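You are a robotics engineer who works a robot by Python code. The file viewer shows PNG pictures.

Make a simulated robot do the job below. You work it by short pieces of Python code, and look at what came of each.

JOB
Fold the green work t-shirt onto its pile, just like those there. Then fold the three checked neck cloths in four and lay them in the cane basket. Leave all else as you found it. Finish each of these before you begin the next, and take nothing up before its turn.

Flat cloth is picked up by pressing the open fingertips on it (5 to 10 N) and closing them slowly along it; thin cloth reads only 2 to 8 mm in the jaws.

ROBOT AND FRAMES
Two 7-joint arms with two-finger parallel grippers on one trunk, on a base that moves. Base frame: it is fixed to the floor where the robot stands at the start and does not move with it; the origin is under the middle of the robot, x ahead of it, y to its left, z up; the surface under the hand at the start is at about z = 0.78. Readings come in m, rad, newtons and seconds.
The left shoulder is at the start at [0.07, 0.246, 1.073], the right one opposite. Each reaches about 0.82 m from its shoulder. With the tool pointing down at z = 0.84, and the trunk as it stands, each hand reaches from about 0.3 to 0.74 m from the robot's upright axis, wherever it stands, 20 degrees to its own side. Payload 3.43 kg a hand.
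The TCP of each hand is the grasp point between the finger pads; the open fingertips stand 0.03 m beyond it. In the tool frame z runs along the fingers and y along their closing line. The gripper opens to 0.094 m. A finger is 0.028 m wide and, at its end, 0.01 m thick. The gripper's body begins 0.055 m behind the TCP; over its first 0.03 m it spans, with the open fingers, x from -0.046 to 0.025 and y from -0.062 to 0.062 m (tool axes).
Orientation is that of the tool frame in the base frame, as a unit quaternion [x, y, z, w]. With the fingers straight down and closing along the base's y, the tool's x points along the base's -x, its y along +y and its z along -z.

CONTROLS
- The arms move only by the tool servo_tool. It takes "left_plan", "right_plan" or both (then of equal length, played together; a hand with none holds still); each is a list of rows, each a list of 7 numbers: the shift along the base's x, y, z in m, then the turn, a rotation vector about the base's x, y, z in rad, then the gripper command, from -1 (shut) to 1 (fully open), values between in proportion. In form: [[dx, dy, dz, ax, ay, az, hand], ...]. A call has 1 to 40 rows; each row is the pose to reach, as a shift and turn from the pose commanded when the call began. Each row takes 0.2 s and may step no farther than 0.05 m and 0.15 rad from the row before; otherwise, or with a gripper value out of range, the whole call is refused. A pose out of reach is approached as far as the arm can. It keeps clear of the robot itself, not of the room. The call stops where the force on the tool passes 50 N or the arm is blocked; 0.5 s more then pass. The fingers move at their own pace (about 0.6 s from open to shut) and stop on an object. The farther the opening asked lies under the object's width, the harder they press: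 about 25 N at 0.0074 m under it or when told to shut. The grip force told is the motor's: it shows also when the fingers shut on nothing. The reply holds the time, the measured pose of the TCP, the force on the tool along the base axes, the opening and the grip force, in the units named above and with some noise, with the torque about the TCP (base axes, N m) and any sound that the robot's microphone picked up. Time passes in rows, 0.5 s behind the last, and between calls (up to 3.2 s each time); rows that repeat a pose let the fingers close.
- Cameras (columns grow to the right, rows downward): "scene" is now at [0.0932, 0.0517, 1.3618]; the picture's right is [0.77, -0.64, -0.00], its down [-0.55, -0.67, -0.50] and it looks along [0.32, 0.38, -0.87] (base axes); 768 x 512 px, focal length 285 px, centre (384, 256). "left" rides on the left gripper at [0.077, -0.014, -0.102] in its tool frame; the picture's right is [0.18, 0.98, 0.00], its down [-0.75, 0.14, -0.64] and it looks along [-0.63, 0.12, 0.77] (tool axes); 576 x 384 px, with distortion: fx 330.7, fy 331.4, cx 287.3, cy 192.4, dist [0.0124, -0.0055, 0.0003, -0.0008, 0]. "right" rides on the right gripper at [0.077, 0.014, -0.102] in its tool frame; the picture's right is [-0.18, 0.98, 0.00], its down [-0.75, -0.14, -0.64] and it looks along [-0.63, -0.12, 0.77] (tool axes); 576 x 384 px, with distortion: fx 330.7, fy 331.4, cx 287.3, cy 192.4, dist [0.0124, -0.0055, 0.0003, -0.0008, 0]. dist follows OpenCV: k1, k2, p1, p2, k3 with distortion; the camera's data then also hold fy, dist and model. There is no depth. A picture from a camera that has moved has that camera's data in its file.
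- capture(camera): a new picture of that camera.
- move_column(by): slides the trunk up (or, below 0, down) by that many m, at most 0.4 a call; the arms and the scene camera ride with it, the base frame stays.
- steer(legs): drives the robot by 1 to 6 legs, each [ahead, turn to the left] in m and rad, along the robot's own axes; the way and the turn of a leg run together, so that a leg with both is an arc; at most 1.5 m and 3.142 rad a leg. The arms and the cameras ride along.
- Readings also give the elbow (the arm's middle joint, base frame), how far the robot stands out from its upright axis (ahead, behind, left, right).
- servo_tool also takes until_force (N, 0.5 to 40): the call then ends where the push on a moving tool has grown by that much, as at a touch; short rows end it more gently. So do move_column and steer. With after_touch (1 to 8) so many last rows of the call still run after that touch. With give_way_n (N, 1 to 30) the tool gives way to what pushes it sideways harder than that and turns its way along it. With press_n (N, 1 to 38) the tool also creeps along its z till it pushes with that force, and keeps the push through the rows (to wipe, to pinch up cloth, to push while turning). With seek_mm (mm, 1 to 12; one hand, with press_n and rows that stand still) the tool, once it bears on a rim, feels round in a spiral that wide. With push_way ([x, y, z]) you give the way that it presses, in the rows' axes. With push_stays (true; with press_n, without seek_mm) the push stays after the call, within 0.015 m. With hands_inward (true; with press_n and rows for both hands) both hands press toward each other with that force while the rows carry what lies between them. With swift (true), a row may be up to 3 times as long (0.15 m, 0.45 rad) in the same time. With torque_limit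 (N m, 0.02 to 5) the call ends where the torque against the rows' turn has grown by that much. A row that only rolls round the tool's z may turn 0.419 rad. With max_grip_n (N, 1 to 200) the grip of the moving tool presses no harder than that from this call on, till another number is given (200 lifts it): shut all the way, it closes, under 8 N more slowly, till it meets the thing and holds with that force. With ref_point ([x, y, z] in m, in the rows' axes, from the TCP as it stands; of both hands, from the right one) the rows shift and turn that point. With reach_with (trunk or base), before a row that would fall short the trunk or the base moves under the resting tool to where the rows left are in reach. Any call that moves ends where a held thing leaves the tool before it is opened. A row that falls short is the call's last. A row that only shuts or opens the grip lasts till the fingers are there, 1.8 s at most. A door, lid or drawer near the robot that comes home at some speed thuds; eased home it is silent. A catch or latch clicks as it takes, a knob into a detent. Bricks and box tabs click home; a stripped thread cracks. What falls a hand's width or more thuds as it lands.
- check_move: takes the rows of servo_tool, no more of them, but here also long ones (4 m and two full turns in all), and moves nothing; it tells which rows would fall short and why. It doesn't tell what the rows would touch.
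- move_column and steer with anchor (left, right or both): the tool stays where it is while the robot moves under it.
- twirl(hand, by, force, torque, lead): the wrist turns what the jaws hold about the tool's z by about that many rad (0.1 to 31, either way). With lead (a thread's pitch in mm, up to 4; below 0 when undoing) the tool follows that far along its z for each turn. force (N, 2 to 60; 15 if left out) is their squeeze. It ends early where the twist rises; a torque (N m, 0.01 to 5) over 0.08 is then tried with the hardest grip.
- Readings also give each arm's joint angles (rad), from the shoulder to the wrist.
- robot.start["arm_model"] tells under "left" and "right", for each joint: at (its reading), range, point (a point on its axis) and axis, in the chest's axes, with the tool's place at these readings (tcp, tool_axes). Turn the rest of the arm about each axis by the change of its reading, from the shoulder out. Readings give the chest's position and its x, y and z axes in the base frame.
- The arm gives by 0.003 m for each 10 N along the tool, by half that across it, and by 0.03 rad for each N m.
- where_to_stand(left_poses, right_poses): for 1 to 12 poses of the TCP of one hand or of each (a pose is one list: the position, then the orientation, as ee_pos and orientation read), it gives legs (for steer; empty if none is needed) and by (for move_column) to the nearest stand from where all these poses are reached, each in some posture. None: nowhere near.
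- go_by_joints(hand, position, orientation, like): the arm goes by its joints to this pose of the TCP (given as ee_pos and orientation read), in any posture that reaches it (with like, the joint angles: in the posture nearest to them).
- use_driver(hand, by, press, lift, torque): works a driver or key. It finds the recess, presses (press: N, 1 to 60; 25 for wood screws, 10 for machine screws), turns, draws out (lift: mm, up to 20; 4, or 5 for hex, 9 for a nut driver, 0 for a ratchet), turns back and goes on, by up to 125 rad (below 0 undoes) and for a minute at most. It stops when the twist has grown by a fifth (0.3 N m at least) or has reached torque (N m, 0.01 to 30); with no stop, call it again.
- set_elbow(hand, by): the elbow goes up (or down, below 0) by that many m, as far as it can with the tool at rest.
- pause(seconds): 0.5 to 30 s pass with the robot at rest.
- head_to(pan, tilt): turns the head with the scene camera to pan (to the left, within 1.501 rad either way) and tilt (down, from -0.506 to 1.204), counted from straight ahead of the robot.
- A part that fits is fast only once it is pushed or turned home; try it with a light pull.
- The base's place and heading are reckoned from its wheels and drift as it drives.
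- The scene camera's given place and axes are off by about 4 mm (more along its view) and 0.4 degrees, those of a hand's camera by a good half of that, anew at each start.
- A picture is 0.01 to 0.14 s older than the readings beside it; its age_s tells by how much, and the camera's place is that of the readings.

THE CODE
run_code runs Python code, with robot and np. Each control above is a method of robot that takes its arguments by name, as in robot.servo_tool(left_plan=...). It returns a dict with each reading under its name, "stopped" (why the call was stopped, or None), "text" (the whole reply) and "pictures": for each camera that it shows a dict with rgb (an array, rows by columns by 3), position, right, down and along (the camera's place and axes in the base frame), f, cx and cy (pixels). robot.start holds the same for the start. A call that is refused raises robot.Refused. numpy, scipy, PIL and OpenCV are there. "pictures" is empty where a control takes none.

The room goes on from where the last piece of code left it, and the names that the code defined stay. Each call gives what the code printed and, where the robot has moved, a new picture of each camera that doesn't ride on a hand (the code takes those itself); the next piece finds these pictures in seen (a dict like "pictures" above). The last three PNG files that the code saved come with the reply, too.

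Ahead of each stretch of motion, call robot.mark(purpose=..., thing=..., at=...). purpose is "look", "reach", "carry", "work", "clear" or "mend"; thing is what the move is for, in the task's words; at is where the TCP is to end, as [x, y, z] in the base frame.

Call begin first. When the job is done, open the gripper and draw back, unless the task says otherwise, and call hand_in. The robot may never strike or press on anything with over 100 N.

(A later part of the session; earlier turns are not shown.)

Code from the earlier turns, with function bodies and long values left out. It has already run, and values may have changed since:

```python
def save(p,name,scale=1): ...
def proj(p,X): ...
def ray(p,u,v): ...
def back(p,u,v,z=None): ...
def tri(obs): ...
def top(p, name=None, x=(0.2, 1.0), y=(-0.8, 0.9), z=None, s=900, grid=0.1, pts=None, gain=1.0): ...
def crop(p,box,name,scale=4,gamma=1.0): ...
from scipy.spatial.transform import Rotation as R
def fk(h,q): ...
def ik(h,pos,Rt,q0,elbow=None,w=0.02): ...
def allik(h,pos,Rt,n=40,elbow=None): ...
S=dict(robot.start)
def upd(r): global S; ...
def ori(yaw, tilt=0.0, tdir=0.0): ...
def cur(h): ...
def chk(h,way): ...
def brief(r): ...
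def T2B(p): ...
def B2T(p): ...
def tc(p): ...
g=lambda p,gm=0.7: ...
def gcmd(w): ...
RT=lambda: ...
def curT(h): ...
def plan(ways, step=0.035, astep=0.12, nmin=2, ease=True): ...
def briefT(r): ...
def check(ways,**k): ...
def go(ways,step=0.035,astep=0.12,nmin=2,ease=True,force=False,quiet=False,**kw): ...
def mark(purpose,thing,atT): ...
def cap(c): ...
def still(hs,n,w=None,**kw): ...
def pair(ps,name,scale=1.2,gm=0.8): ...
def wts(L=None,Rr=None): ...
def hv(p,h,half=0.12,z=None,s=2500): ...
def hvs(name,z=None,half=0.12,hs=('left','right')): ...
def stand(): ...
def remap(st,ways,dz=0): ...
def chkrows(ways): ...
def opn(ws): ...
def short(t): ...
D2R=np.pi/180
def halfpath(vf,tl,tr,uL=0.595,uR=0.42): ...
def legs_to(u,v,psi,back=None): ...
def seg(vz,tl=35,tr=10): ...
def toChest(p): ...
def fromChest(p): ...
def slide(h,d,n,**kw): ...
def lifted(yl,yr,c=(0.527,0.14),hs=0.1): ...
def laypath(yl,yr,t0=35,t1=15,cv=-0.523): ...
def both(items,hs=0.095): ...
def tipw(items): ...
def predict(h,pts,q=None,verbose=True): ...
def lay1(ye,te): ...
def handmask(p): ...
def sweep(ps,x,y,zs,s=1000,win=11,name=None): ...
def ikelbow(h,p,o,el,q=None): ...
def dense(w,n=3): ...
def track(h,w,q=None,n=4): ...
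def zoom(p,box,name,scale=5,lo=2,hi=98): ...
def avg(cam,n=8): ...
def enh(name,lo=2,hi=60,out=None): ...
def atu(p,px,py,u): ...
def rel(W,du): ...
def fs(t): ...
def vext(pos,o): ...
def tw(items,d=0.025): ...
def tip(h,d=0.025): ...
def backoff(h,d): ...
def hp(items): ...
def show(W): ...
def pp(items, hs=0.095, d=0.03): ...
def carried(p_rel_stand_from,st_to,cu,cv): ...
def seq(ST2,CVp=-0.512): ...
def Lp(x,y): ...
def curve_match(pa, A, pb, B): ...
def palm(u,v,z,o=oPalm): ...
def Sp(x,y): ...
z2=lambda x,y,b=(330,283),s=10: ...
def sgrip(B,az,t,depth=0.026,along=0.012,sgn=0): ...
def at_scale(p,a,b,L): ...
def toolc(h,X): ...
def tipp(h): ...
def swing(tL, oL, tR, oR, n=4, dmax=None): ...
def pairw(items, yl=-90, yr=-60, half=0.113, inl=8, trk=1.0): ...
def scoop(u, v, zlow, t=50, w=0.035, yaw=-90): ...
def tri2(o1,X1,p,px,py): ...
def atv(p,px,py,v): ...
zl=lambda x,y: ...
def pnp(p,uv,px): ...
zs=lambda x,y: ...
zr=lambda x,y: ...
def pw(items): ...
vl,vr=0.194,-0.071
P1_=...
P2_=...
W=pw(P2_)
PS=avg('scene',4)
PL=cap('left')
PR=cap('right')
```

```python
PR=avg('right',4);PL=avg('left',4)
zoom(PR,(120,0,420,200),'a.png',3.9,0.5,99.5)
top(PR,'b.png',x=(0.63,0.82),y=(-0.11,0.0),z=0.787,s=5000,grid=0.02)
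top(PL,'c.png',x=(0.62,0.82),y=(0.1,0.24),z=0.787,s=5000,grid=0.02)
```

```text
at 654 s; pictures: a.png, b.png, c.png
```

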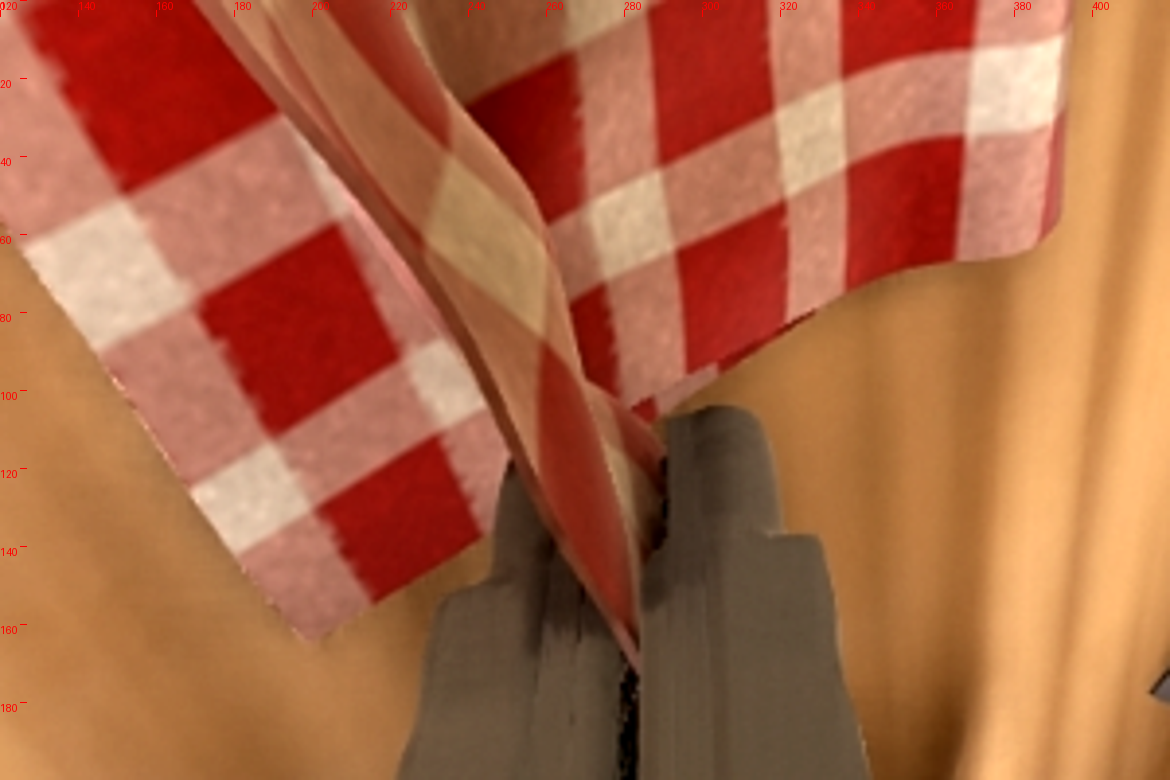

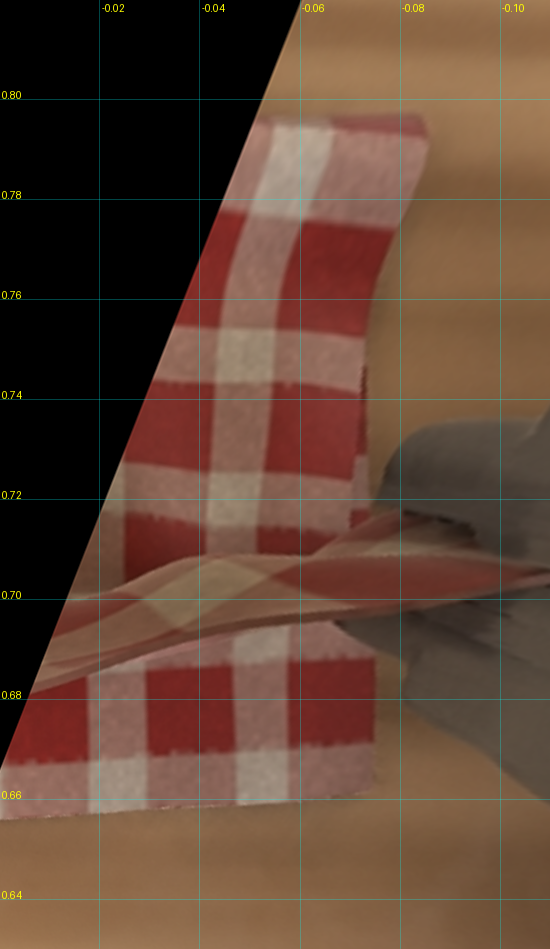

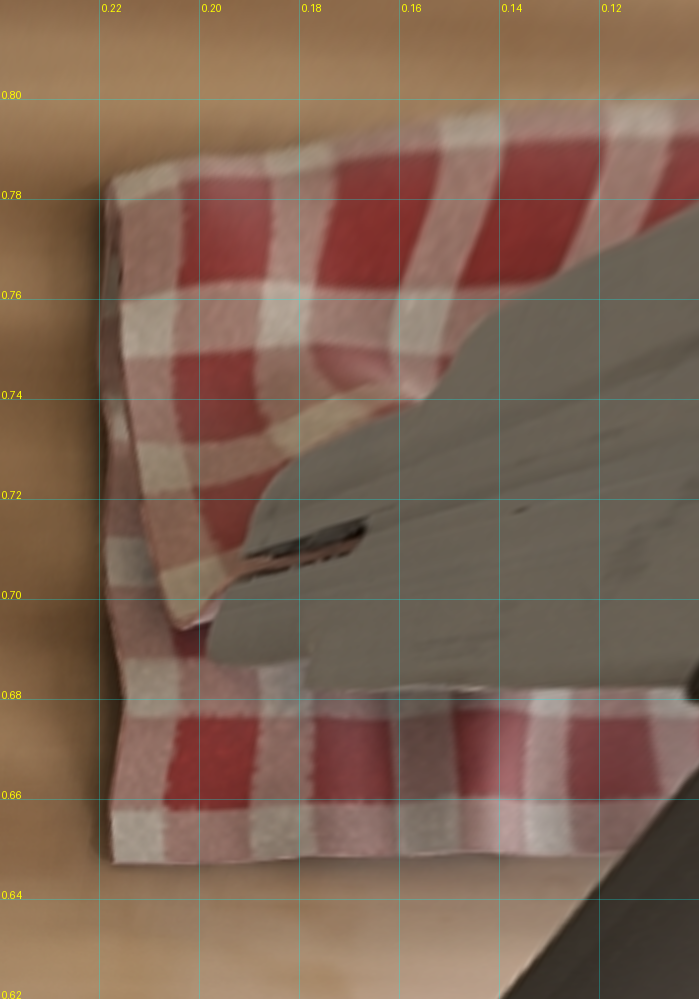

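```python
Pa=[(0.715,0.2,0.745,-0.068,0.845,30,8,-12),(0.775,0.199,0.822,-0.069,0.878,18,8,-12)]
Pb=[(0.745,0.2,0.785,-0.069,0.858,25,8,-12),(0.708,0.201,0.742,-0.068,0.829,33,8,-12),(0.684,0.202,0.714,-0.068,0.808,35,8,-12)]
W=pw(Pa+Pb);print(check(W))
mark('mend','red checked neck cloth',W['left'][-1][0])
go(W,step=0.018,astep=0.08,quiet=True)
PS=avg('scene',4);PR=avg('right',3);PL=avg('left',3)
top(PS,'a.png',x=(0.6,0.85),y=(-0.15,0.28),z=0.788,s=2700,grid=0.05)
top(PR,'b.png',x=(0.63,0.82),y=(-0.11,0.0),z=0.787,s=5000,grid=0.02)
top(PL,'c.png',x=(0.62,0.82),y=(0.1,0.24),z=0.787,s=5000,grid=0.02)
```

```text
11 rows: every row is in reach
at 658 s; pictures: scene, a.png, b.png, c.png
```

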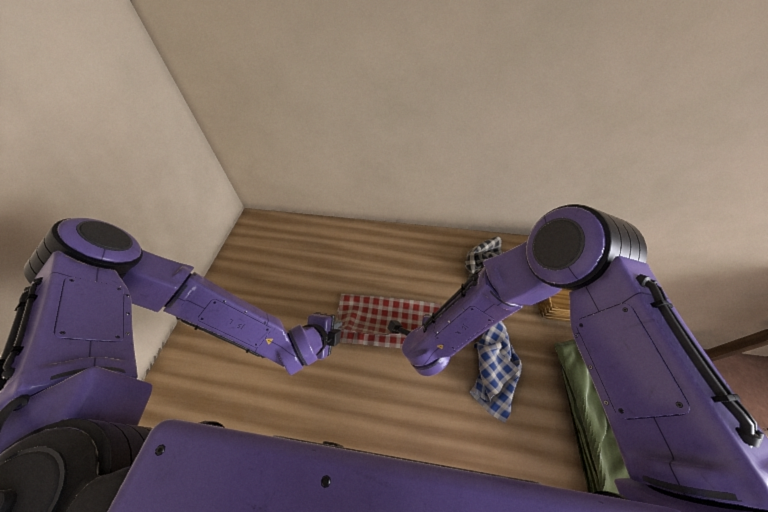

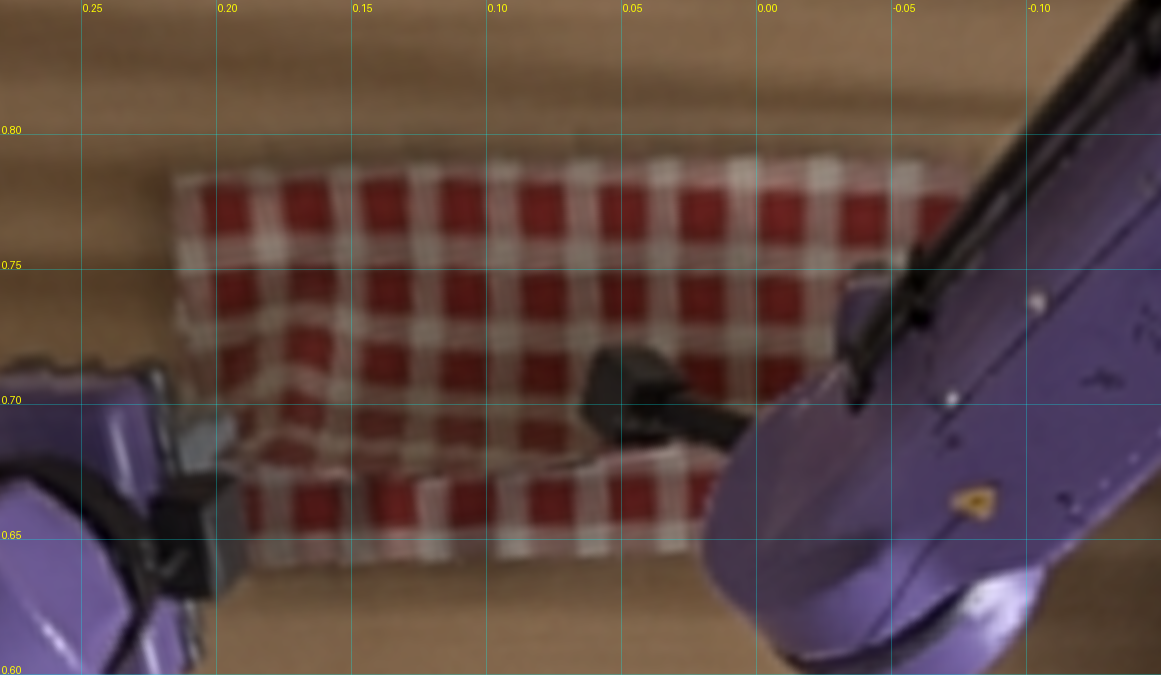

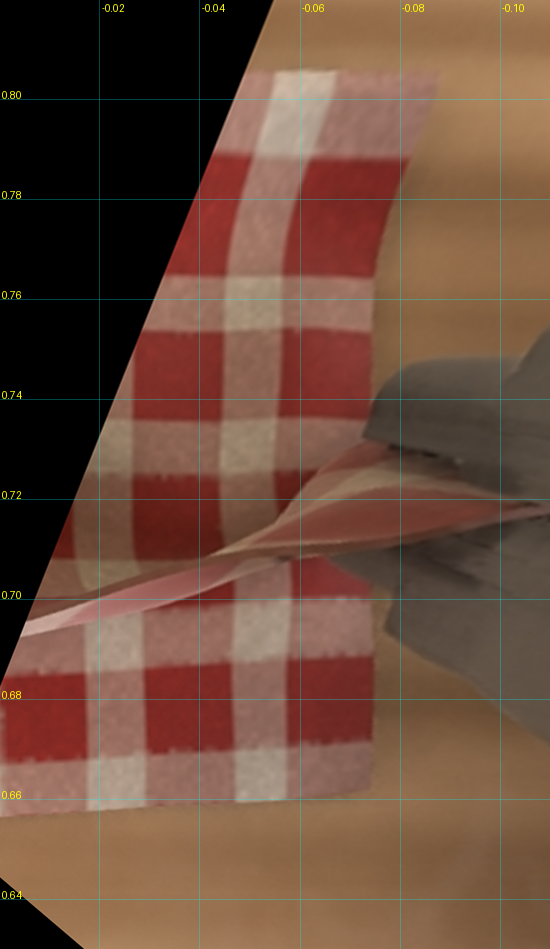

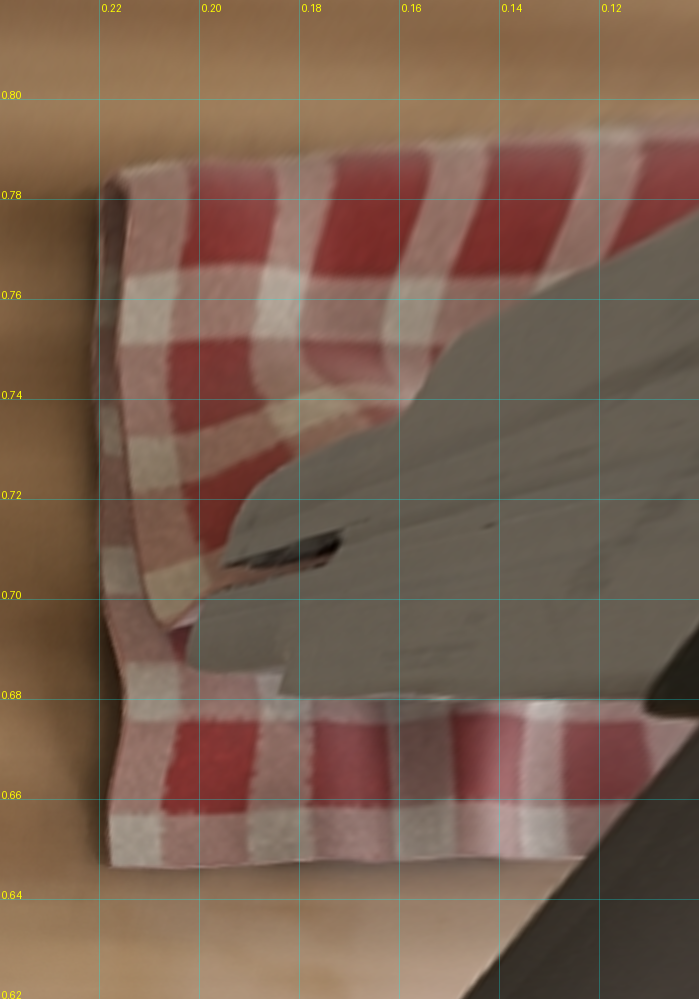

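```python
W=pw([(0.672,0.203,0.690,-0.068,0.799,36,8,-12)])
mark('work','red checked neck cloth',W['left'][-1][0])
go(W,step=0.008,quiet=True)
oL=curT('left')[1];oR=curT('right')[1]
mark('clear','red checked neck cloth',(0.62,0.27,0.93))
opn({'left':0.02,'right':0.022})
W={'left':[(tuple(curT('left')[0]+[-0.035,0.005,0.028]),oL,0.022),((0.63,0.29,0.93),ori(-90*D2R,20*D2R,-40*D2R),0.04)],
   'right':[(tuple(curT('right')[0]+[-0.042,0,0.03]),oR,0.024),((0.68,0.0,0.93),ori(-45*D2R,12*D2R,0),0.05)]}
go(W,step=0.022,astep=0.11)
PS=avg('scene',4);PL=cap('left');PR=cap('right')
pair([PL,PR],'a.png',1.5,1.0)
top(PS,'c.png',x=(0.6,0.85),y=(-0.15,0.28),z=0.786,s=2700,grid=0.05)
```

```text
Traceback (most recent call last):
  File "code239", line 9, in <module>
    go(W,step=0.022,astep=0.11)
    ~~^^^^^^^^^^^^^^^^^^^^^^^^^
  File "code11", line 65, in go
    if 'every row is in reach' not in t: raise RuntimeError(t)
                                         ^^^^^^^^^^^^^^^^^^^^^
RuntimeError: 13 rows: left hand would fall short: row 1 (row 1: joint 5 at its end (1 is at the shoulder); short by 0.008 m and 0.0 rad; another posture of the arm reaches the last pose; with reach_with the robot looks for a place from which the rows are in reach)
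at 661 s; pictures: scene
```

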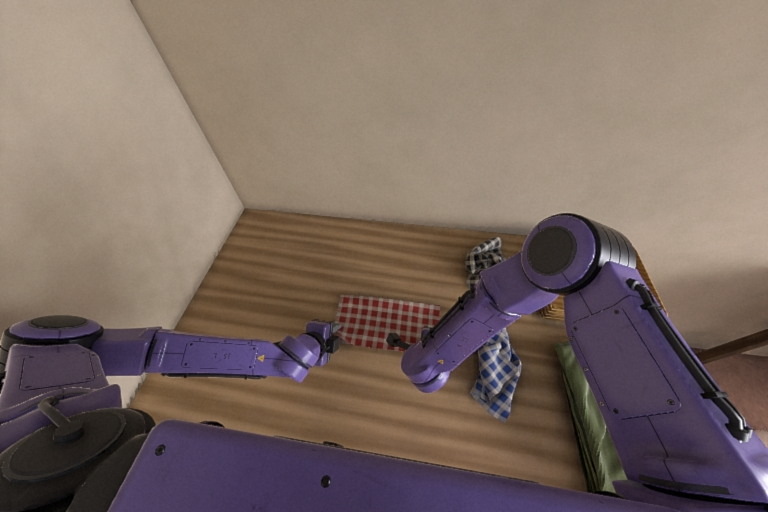

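```python
briefT(S)
oL1=R.from_rotvec([0,-27*D2R,0])*ori(-90*D2R,10*D2R,-90*D2R)
W={'left':[(tuple(curT('left')[0]+[-0.026,0.005,0.03]),oL1,0.022),((0.64,0.29,0.93),ori(-90*D2R,20*D2R,-60*D2R),0.04)],
   'right':[(tuple(curT('right')[0]+[-0.042,0,0.03]),oR,0.024),((0.68,0.0,0.93),ori(-45*D2R,12*D2R,0),0.05)]}
print(check(W,step=0.022,astep=0.11))
go(W,step=0.022,astep=0.11)
PS=avg('scene',4);PL=cap('left');PR=cap('right')
pair([PL,PR],'a.png',1.5,1.0)
top(PS,'c.png',x=(0.6,0.85),y=(-0.15,0.28),z=0.786,s=2700,grid=0.05)
```

```text
t 660.7 stopped None
  left [0.6546, 0.2074, 0.824] yaw -95 z [0.58, -0.14, -0.8] F [0.8, -3.1, 0.1] w 0.02 gf 0.1 q [0.82, 1.09, 1.34, 2.18, -2.88, -1.12, 0.45] el [0.47, 0.51, 1.14]
  right [0.6726, -0.0617, 0.8232] yaw -97 z [0.58, -0.2, -0.79] F [0.9, 0.9, -1.2] w 0.0222 gf 0.2 q [1.71, -0.17, 0.5, 1.91, 0.46, 1.29, 0.62] el [0.63, -0.16, 1.27]
  base [0.277, 0.027] -0.021 chestz 1.2581 out [0.43, 0.27, 0.56, 0.31]
  > left joints allow a turn about the tool's z of: [0.0, 0.0]
  > right joints allow a turn about the tool's z of: [4.363, -0.873]
13 rows: every row is in reach
t 664.0 stopped None
  left [0.6399, 0.2901, 0.9292] yaw -92 z [0.17, -0.3, -0.94] F [-0.4, -1.3, -0.2] w 0.0389 gf 0.1 q [1.21, 1.56, 1.4, 2.32, -1.61, -0.99, -0.5] el [0.39, 0.56, 1.24]
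  right [0.6799, -0.0, 0.9296] yaw -46 z [0.21, -0.0, -0.98] F [-0.1, 0.1, -0.4] w 0.0492 gf 0.1 q [2.09, -0.02, 0.69, 1.96, 1.37, 0.75, -0.73] el [0.6, -0.2, 1.38]
  base [0.277, 0.027] -0.021 chestz 1.2581 out [0.44, 0.27, 0.6, 0.31]
  > left joints allow a turn about the tool's z of: [2.443, -3.491]
  > right joints allow a turn about the tool's z of: [5.76, -2.269]
at 664 s; pictures: scene, a.png, c.png
```

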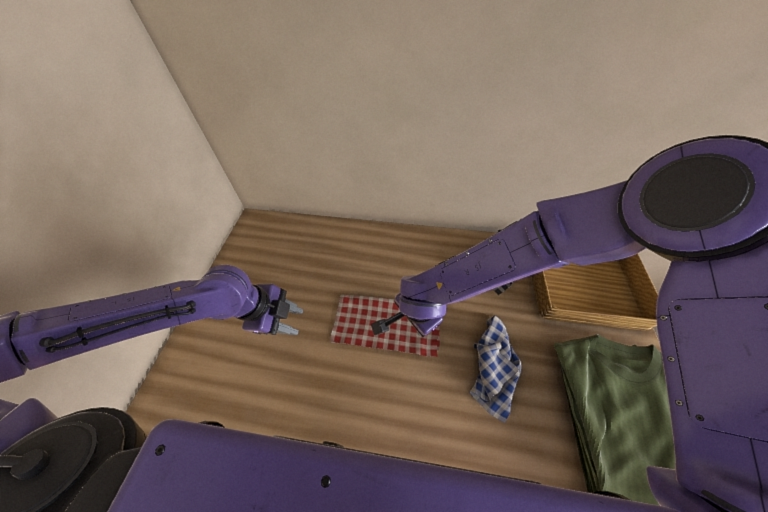

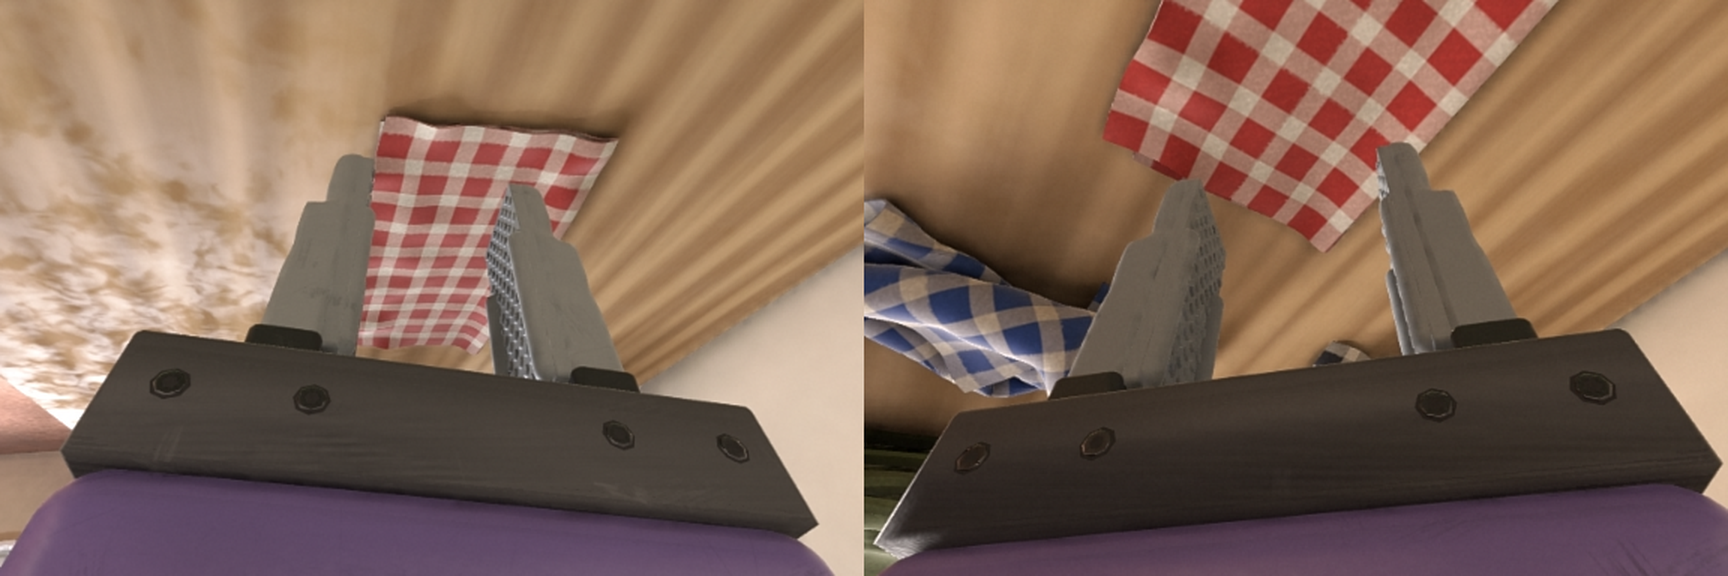

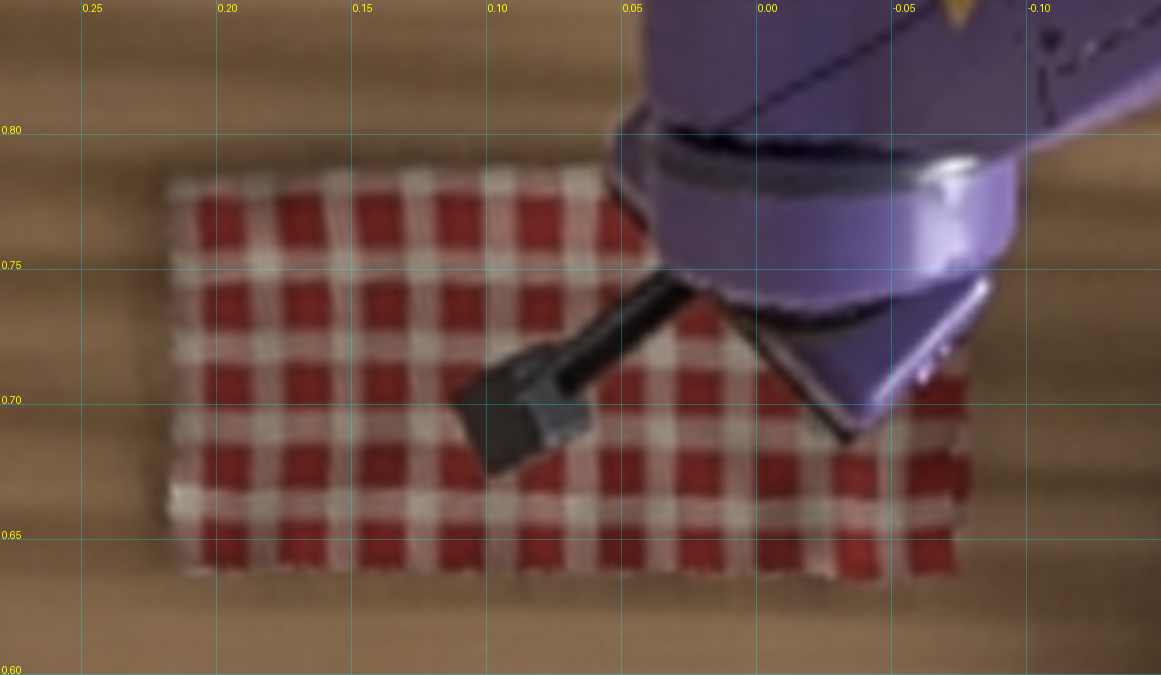

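```python
o=ori(0.5*D2R);c=(0.719,0.0712)
mark('reach','red checked neck cloth',(c[0],c[1],0.813))
go({'right':[((0.712,0.06,0.885),ori(-8*D2R),0.062),((c[0],c[1],0.82),o,0.062)]},step=0.025,quiet=True)
still(['right'],4,press_n=7)
P1=cap('right')
still(['right'],7,w=0.0,press_n=7,max_grip_n=12)
P2=cap('right');PL=cap('left');pair([P1,P2],'a.png',1.5,1.0);crop(PL,(150,40,450,260),'b.png',3.5)
```

```text
t 668.8 stopped None
  left [0.6401, 0.29, 0.9294] yaw -92 z [0.17, -0.3, -0.94] F [-0.4, -1.6, 0.1] w 0.0389 gf 0.1 q [1.21, 1.56, 1.4, 2.33, -1.6, -1.0, -0.5] el [0.39, 0.56, 1.24]
  right [0.7191, 0.0714, 0.8123] yaw 1 z [0.01, -0.0, -1.0] F [-0.2, 0.8, 2.7] w 0.0611 gf 0.5 q [1.58, -0.2, 0.71, 1.26, 1.68, 0.89, -2.1] el [0.62, -0.15, 1.23]
  base [0.277, 0.027] -0.021 chestz 1.2558 out [0.5, 0.27, 0.6, 0.31]
  > right joints allow a turn about the tool's z of: [4.887, -0.873]
t 672.8 stopped None
  left [0.6398, 0.2899, 0.9296] yaw -92 z [0.17, -0.3, -0.94] F [-0.3, -1.4, 0.1] w 0.0389 gf 0.0 q [1.21, 1.56, 1.4, 2.33, -1.6, -1.0, -0.5] el [0.39, 0.56, 1.24]
  right [0.7195, 0.0713, 0.8121] yaw 1 z [0.01, -0.0, -1.0] F [-0.7, -1.2, 7.3] w 0.0063 gf 21.7 q [1.58, -0.2, 0.71, 1.26, 1.68, 0.89, -2.1] el [0.62, -0.15, 1.23]
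  base [0.277, 0.027] -0.021 chestz 1.2558 out [0.5, 0.27, 0.6, 0.31]
  > right joints allow a turn about the tool's z of: [4.887, -0.873]
at 673 s; pictures: scene, a.png, b.png
```

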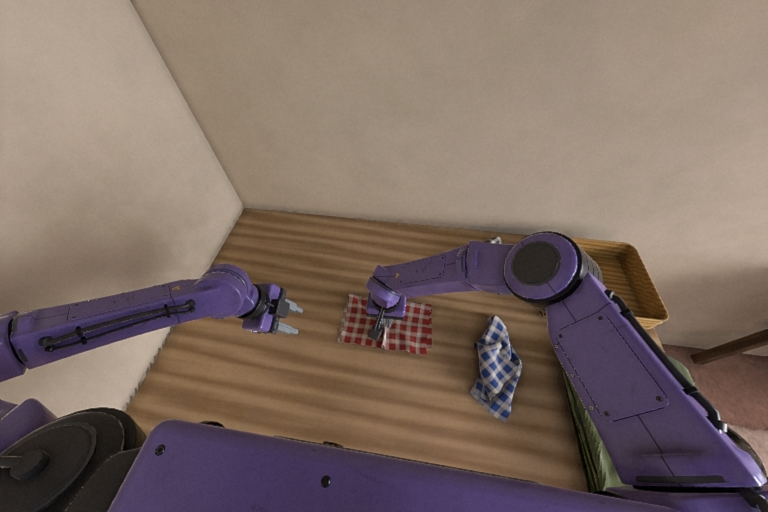

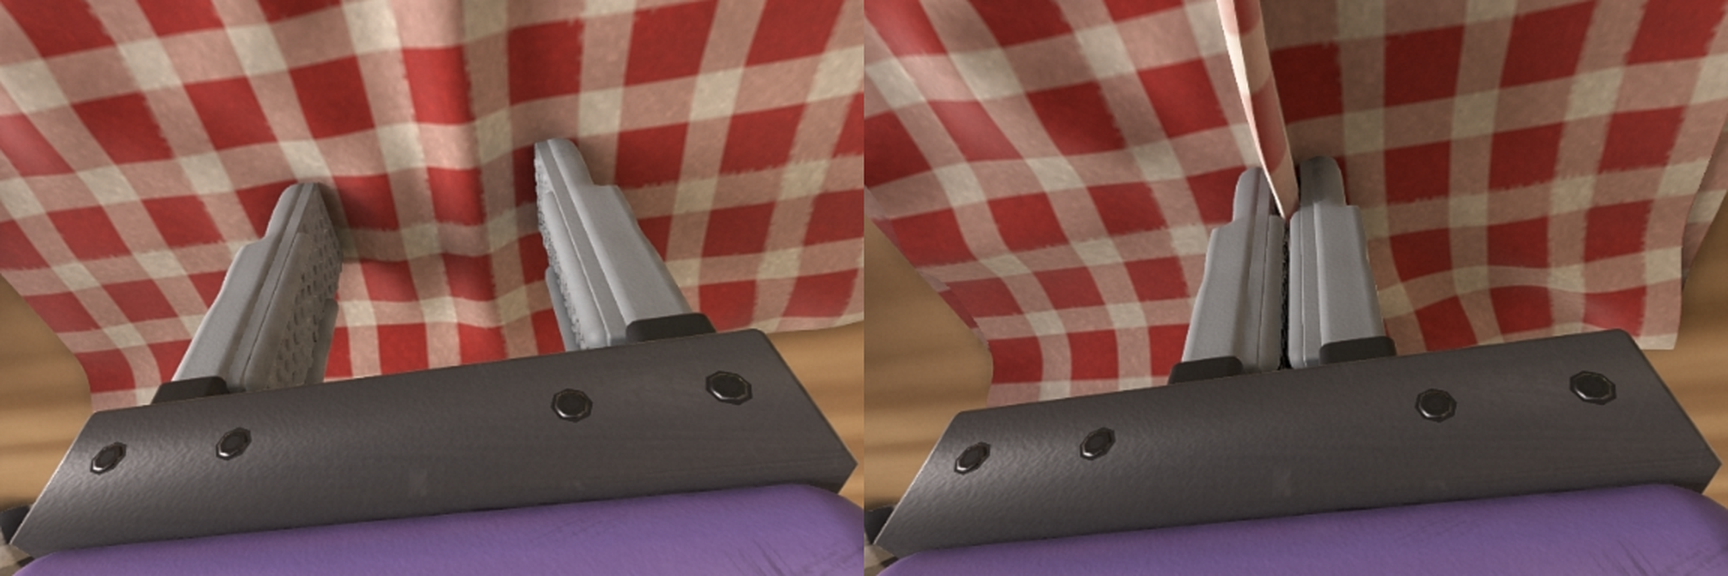

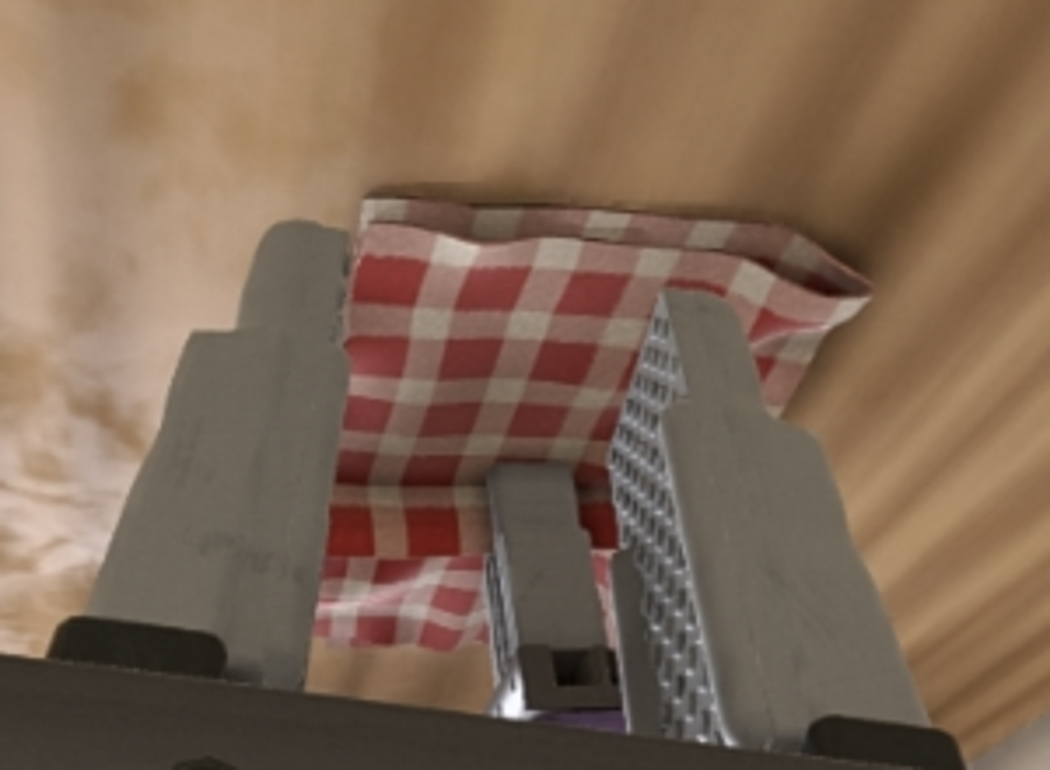

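```python
PS=avg('scene',8)
zoom(PS,(330,285,440,365),'a.png',10,0.5,99.9)
top(PS,'c.png',x=(0.6,0.85),y=(-0.1,0.25),z=0.786,s=3200,grid=0.05)
for n,q in dict(bot=(600,210),top=(560,240),botn=(362,198),topn=(370,222)).items():print(n,back(PL,150+q[0]/3.5,40+q[1]/3.5,0.785).round(3))
```

```text
bot [0.706 0.201 0.785]
top [0.698 0.19  0.785]
botn [0.646 0.199 0.785]
topn [0.649 0.191 0.785]
at 676 s; pictures: a.png, c.png
```

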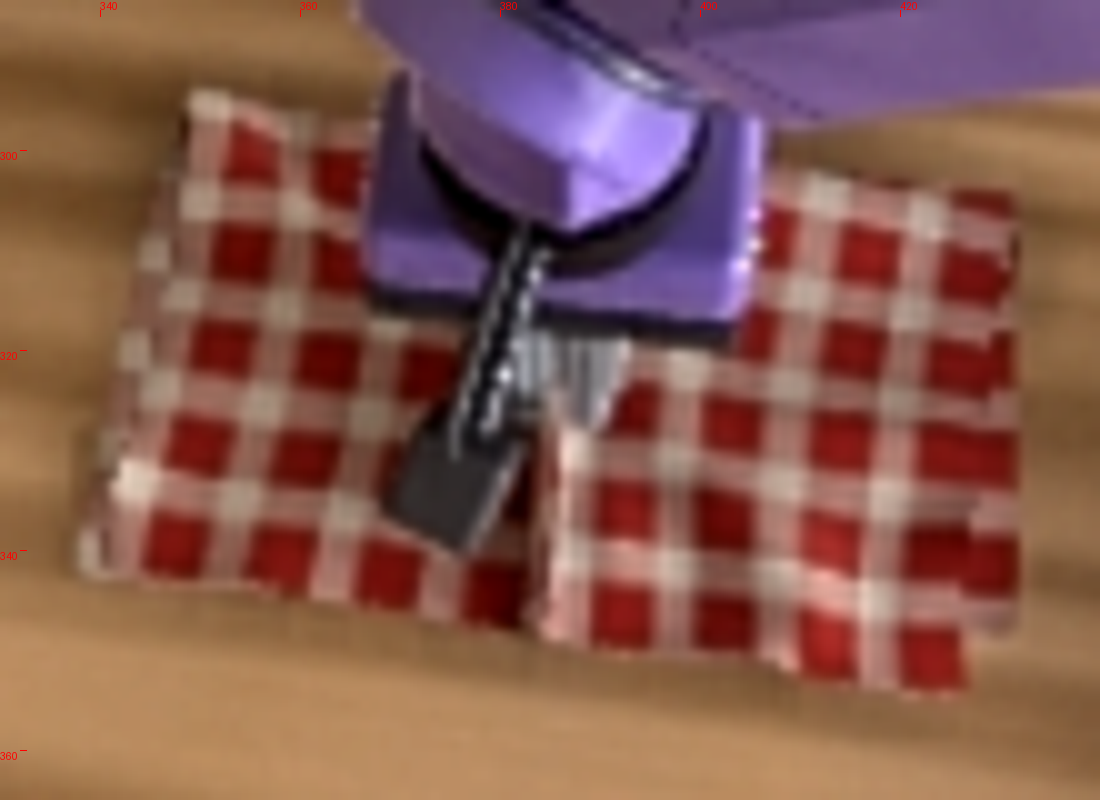

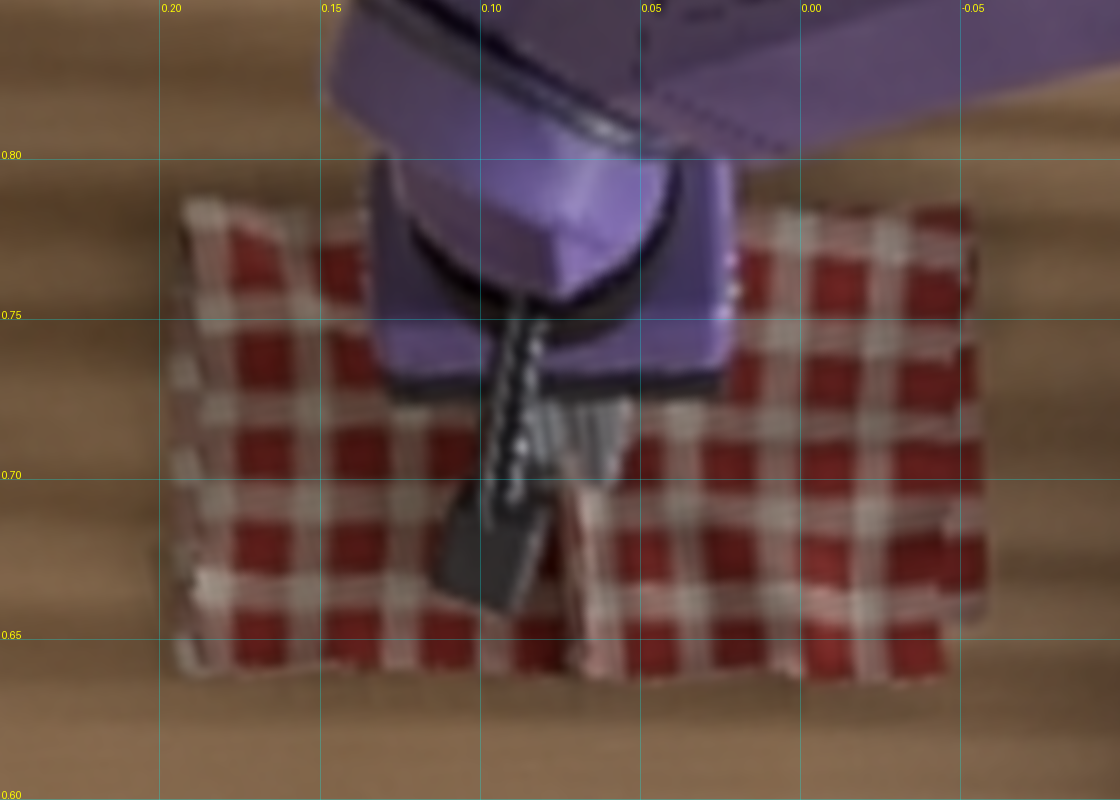

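```python
mark('work','red checked neck cloth',(0.7195,0.0713,0.99))
go({'right':[((0.7195,0.0713,0.865),o,0.0)]},step=0.012)
PS=avg('scene',4);PL=cap('left')
zoom(PS,(330,280,440,365),'a.png',10,0.5,99.9);crop(PL,(150,40,450,260),'b.png',3.5)
```

```text
t 678.1 stopped None
  left [0.6403, 0.29, 0.9294] yaw -92 z [0.17, -0.3, -0.94] F [0.2, -1.1, 0.5] w 0.0389 gf 0.1 q [1.21, 1.56, 1.4, 2.33, -1.6, -1.0, -0.5] el [0.38, 0.56, 1.24]
  right [0.719, 0.0716, 0.8626] yaw 1 z [-0.0, 0.0, -1.0] F [0.1, 0.9, -0.8] w 0.0059 gf 21.5 q [1.71, -0.14, 0.78, 1.39, 1.69, 0.96, -2.1] el [0.63, -0.16, 1.27]
  base [0.277, 0.027] -0.021 chestz 1.2558 out [0.5, 0.27, 0.6, 0.31]
  > right joints allow a turn about the tool's z of: [4.538, -0.873]
at 678 s; pictures: scene, a.png, b.png
```

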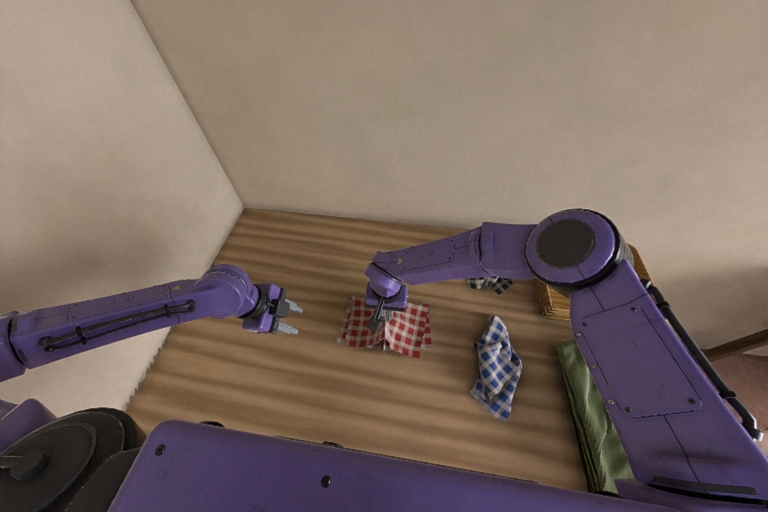

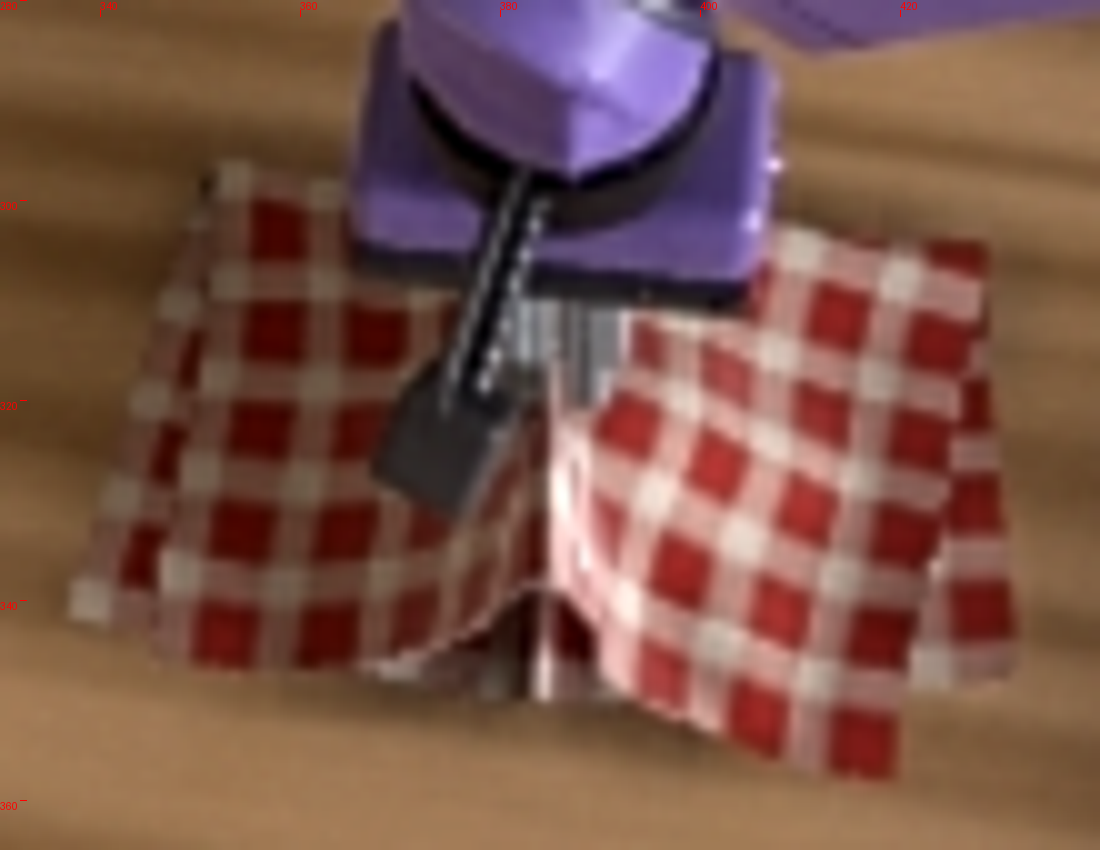

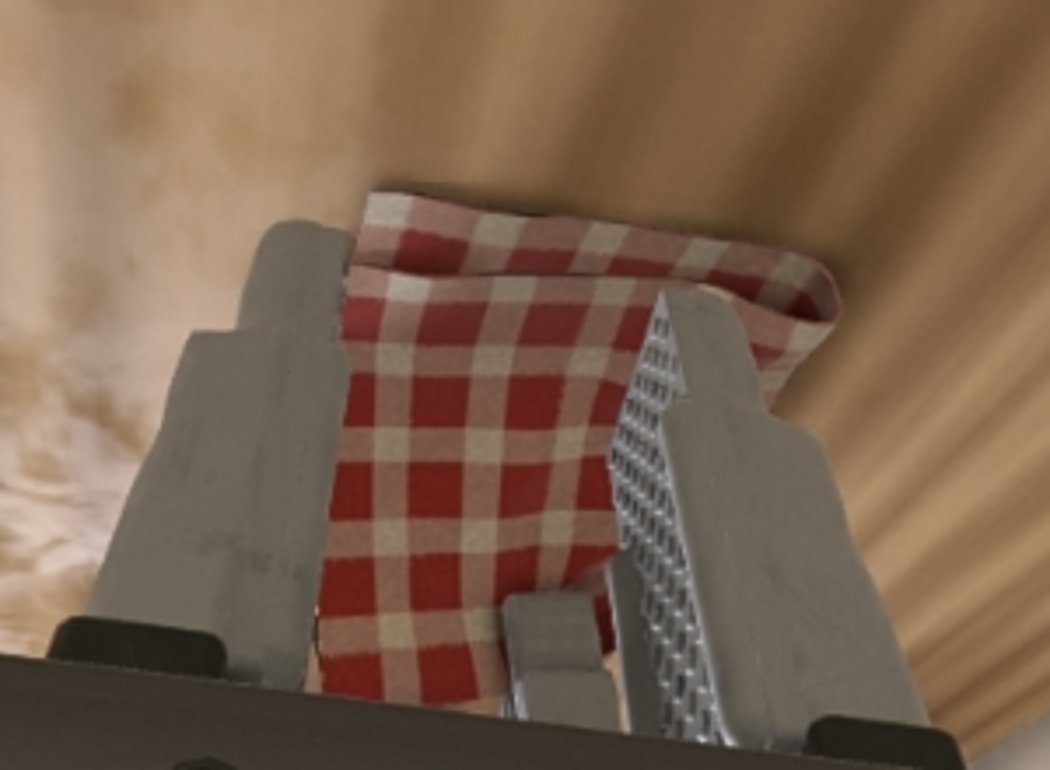

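```python
mark('mend','red checked neck cloth',(0.726,0.0713,0.816))
go({'right':[((0.728,0.0716,0.845),o,0.0),((0.726,0.0716,0.8175),o,0.0)]},step=0.012,quiet=True)
opn({'right':0.042})
PS=avg('scene',6);PL=cap('left');PR=cap('right')
top(PS,'c.png',x=(0.6,0.85),y=(-0.1,0.25),z=0.786,s=3200,grid=0.05);pair([PL,PR],'a.png',1.6,1.0)
```

```text
at 681 s; pictures: scene, c.png, a.png
```

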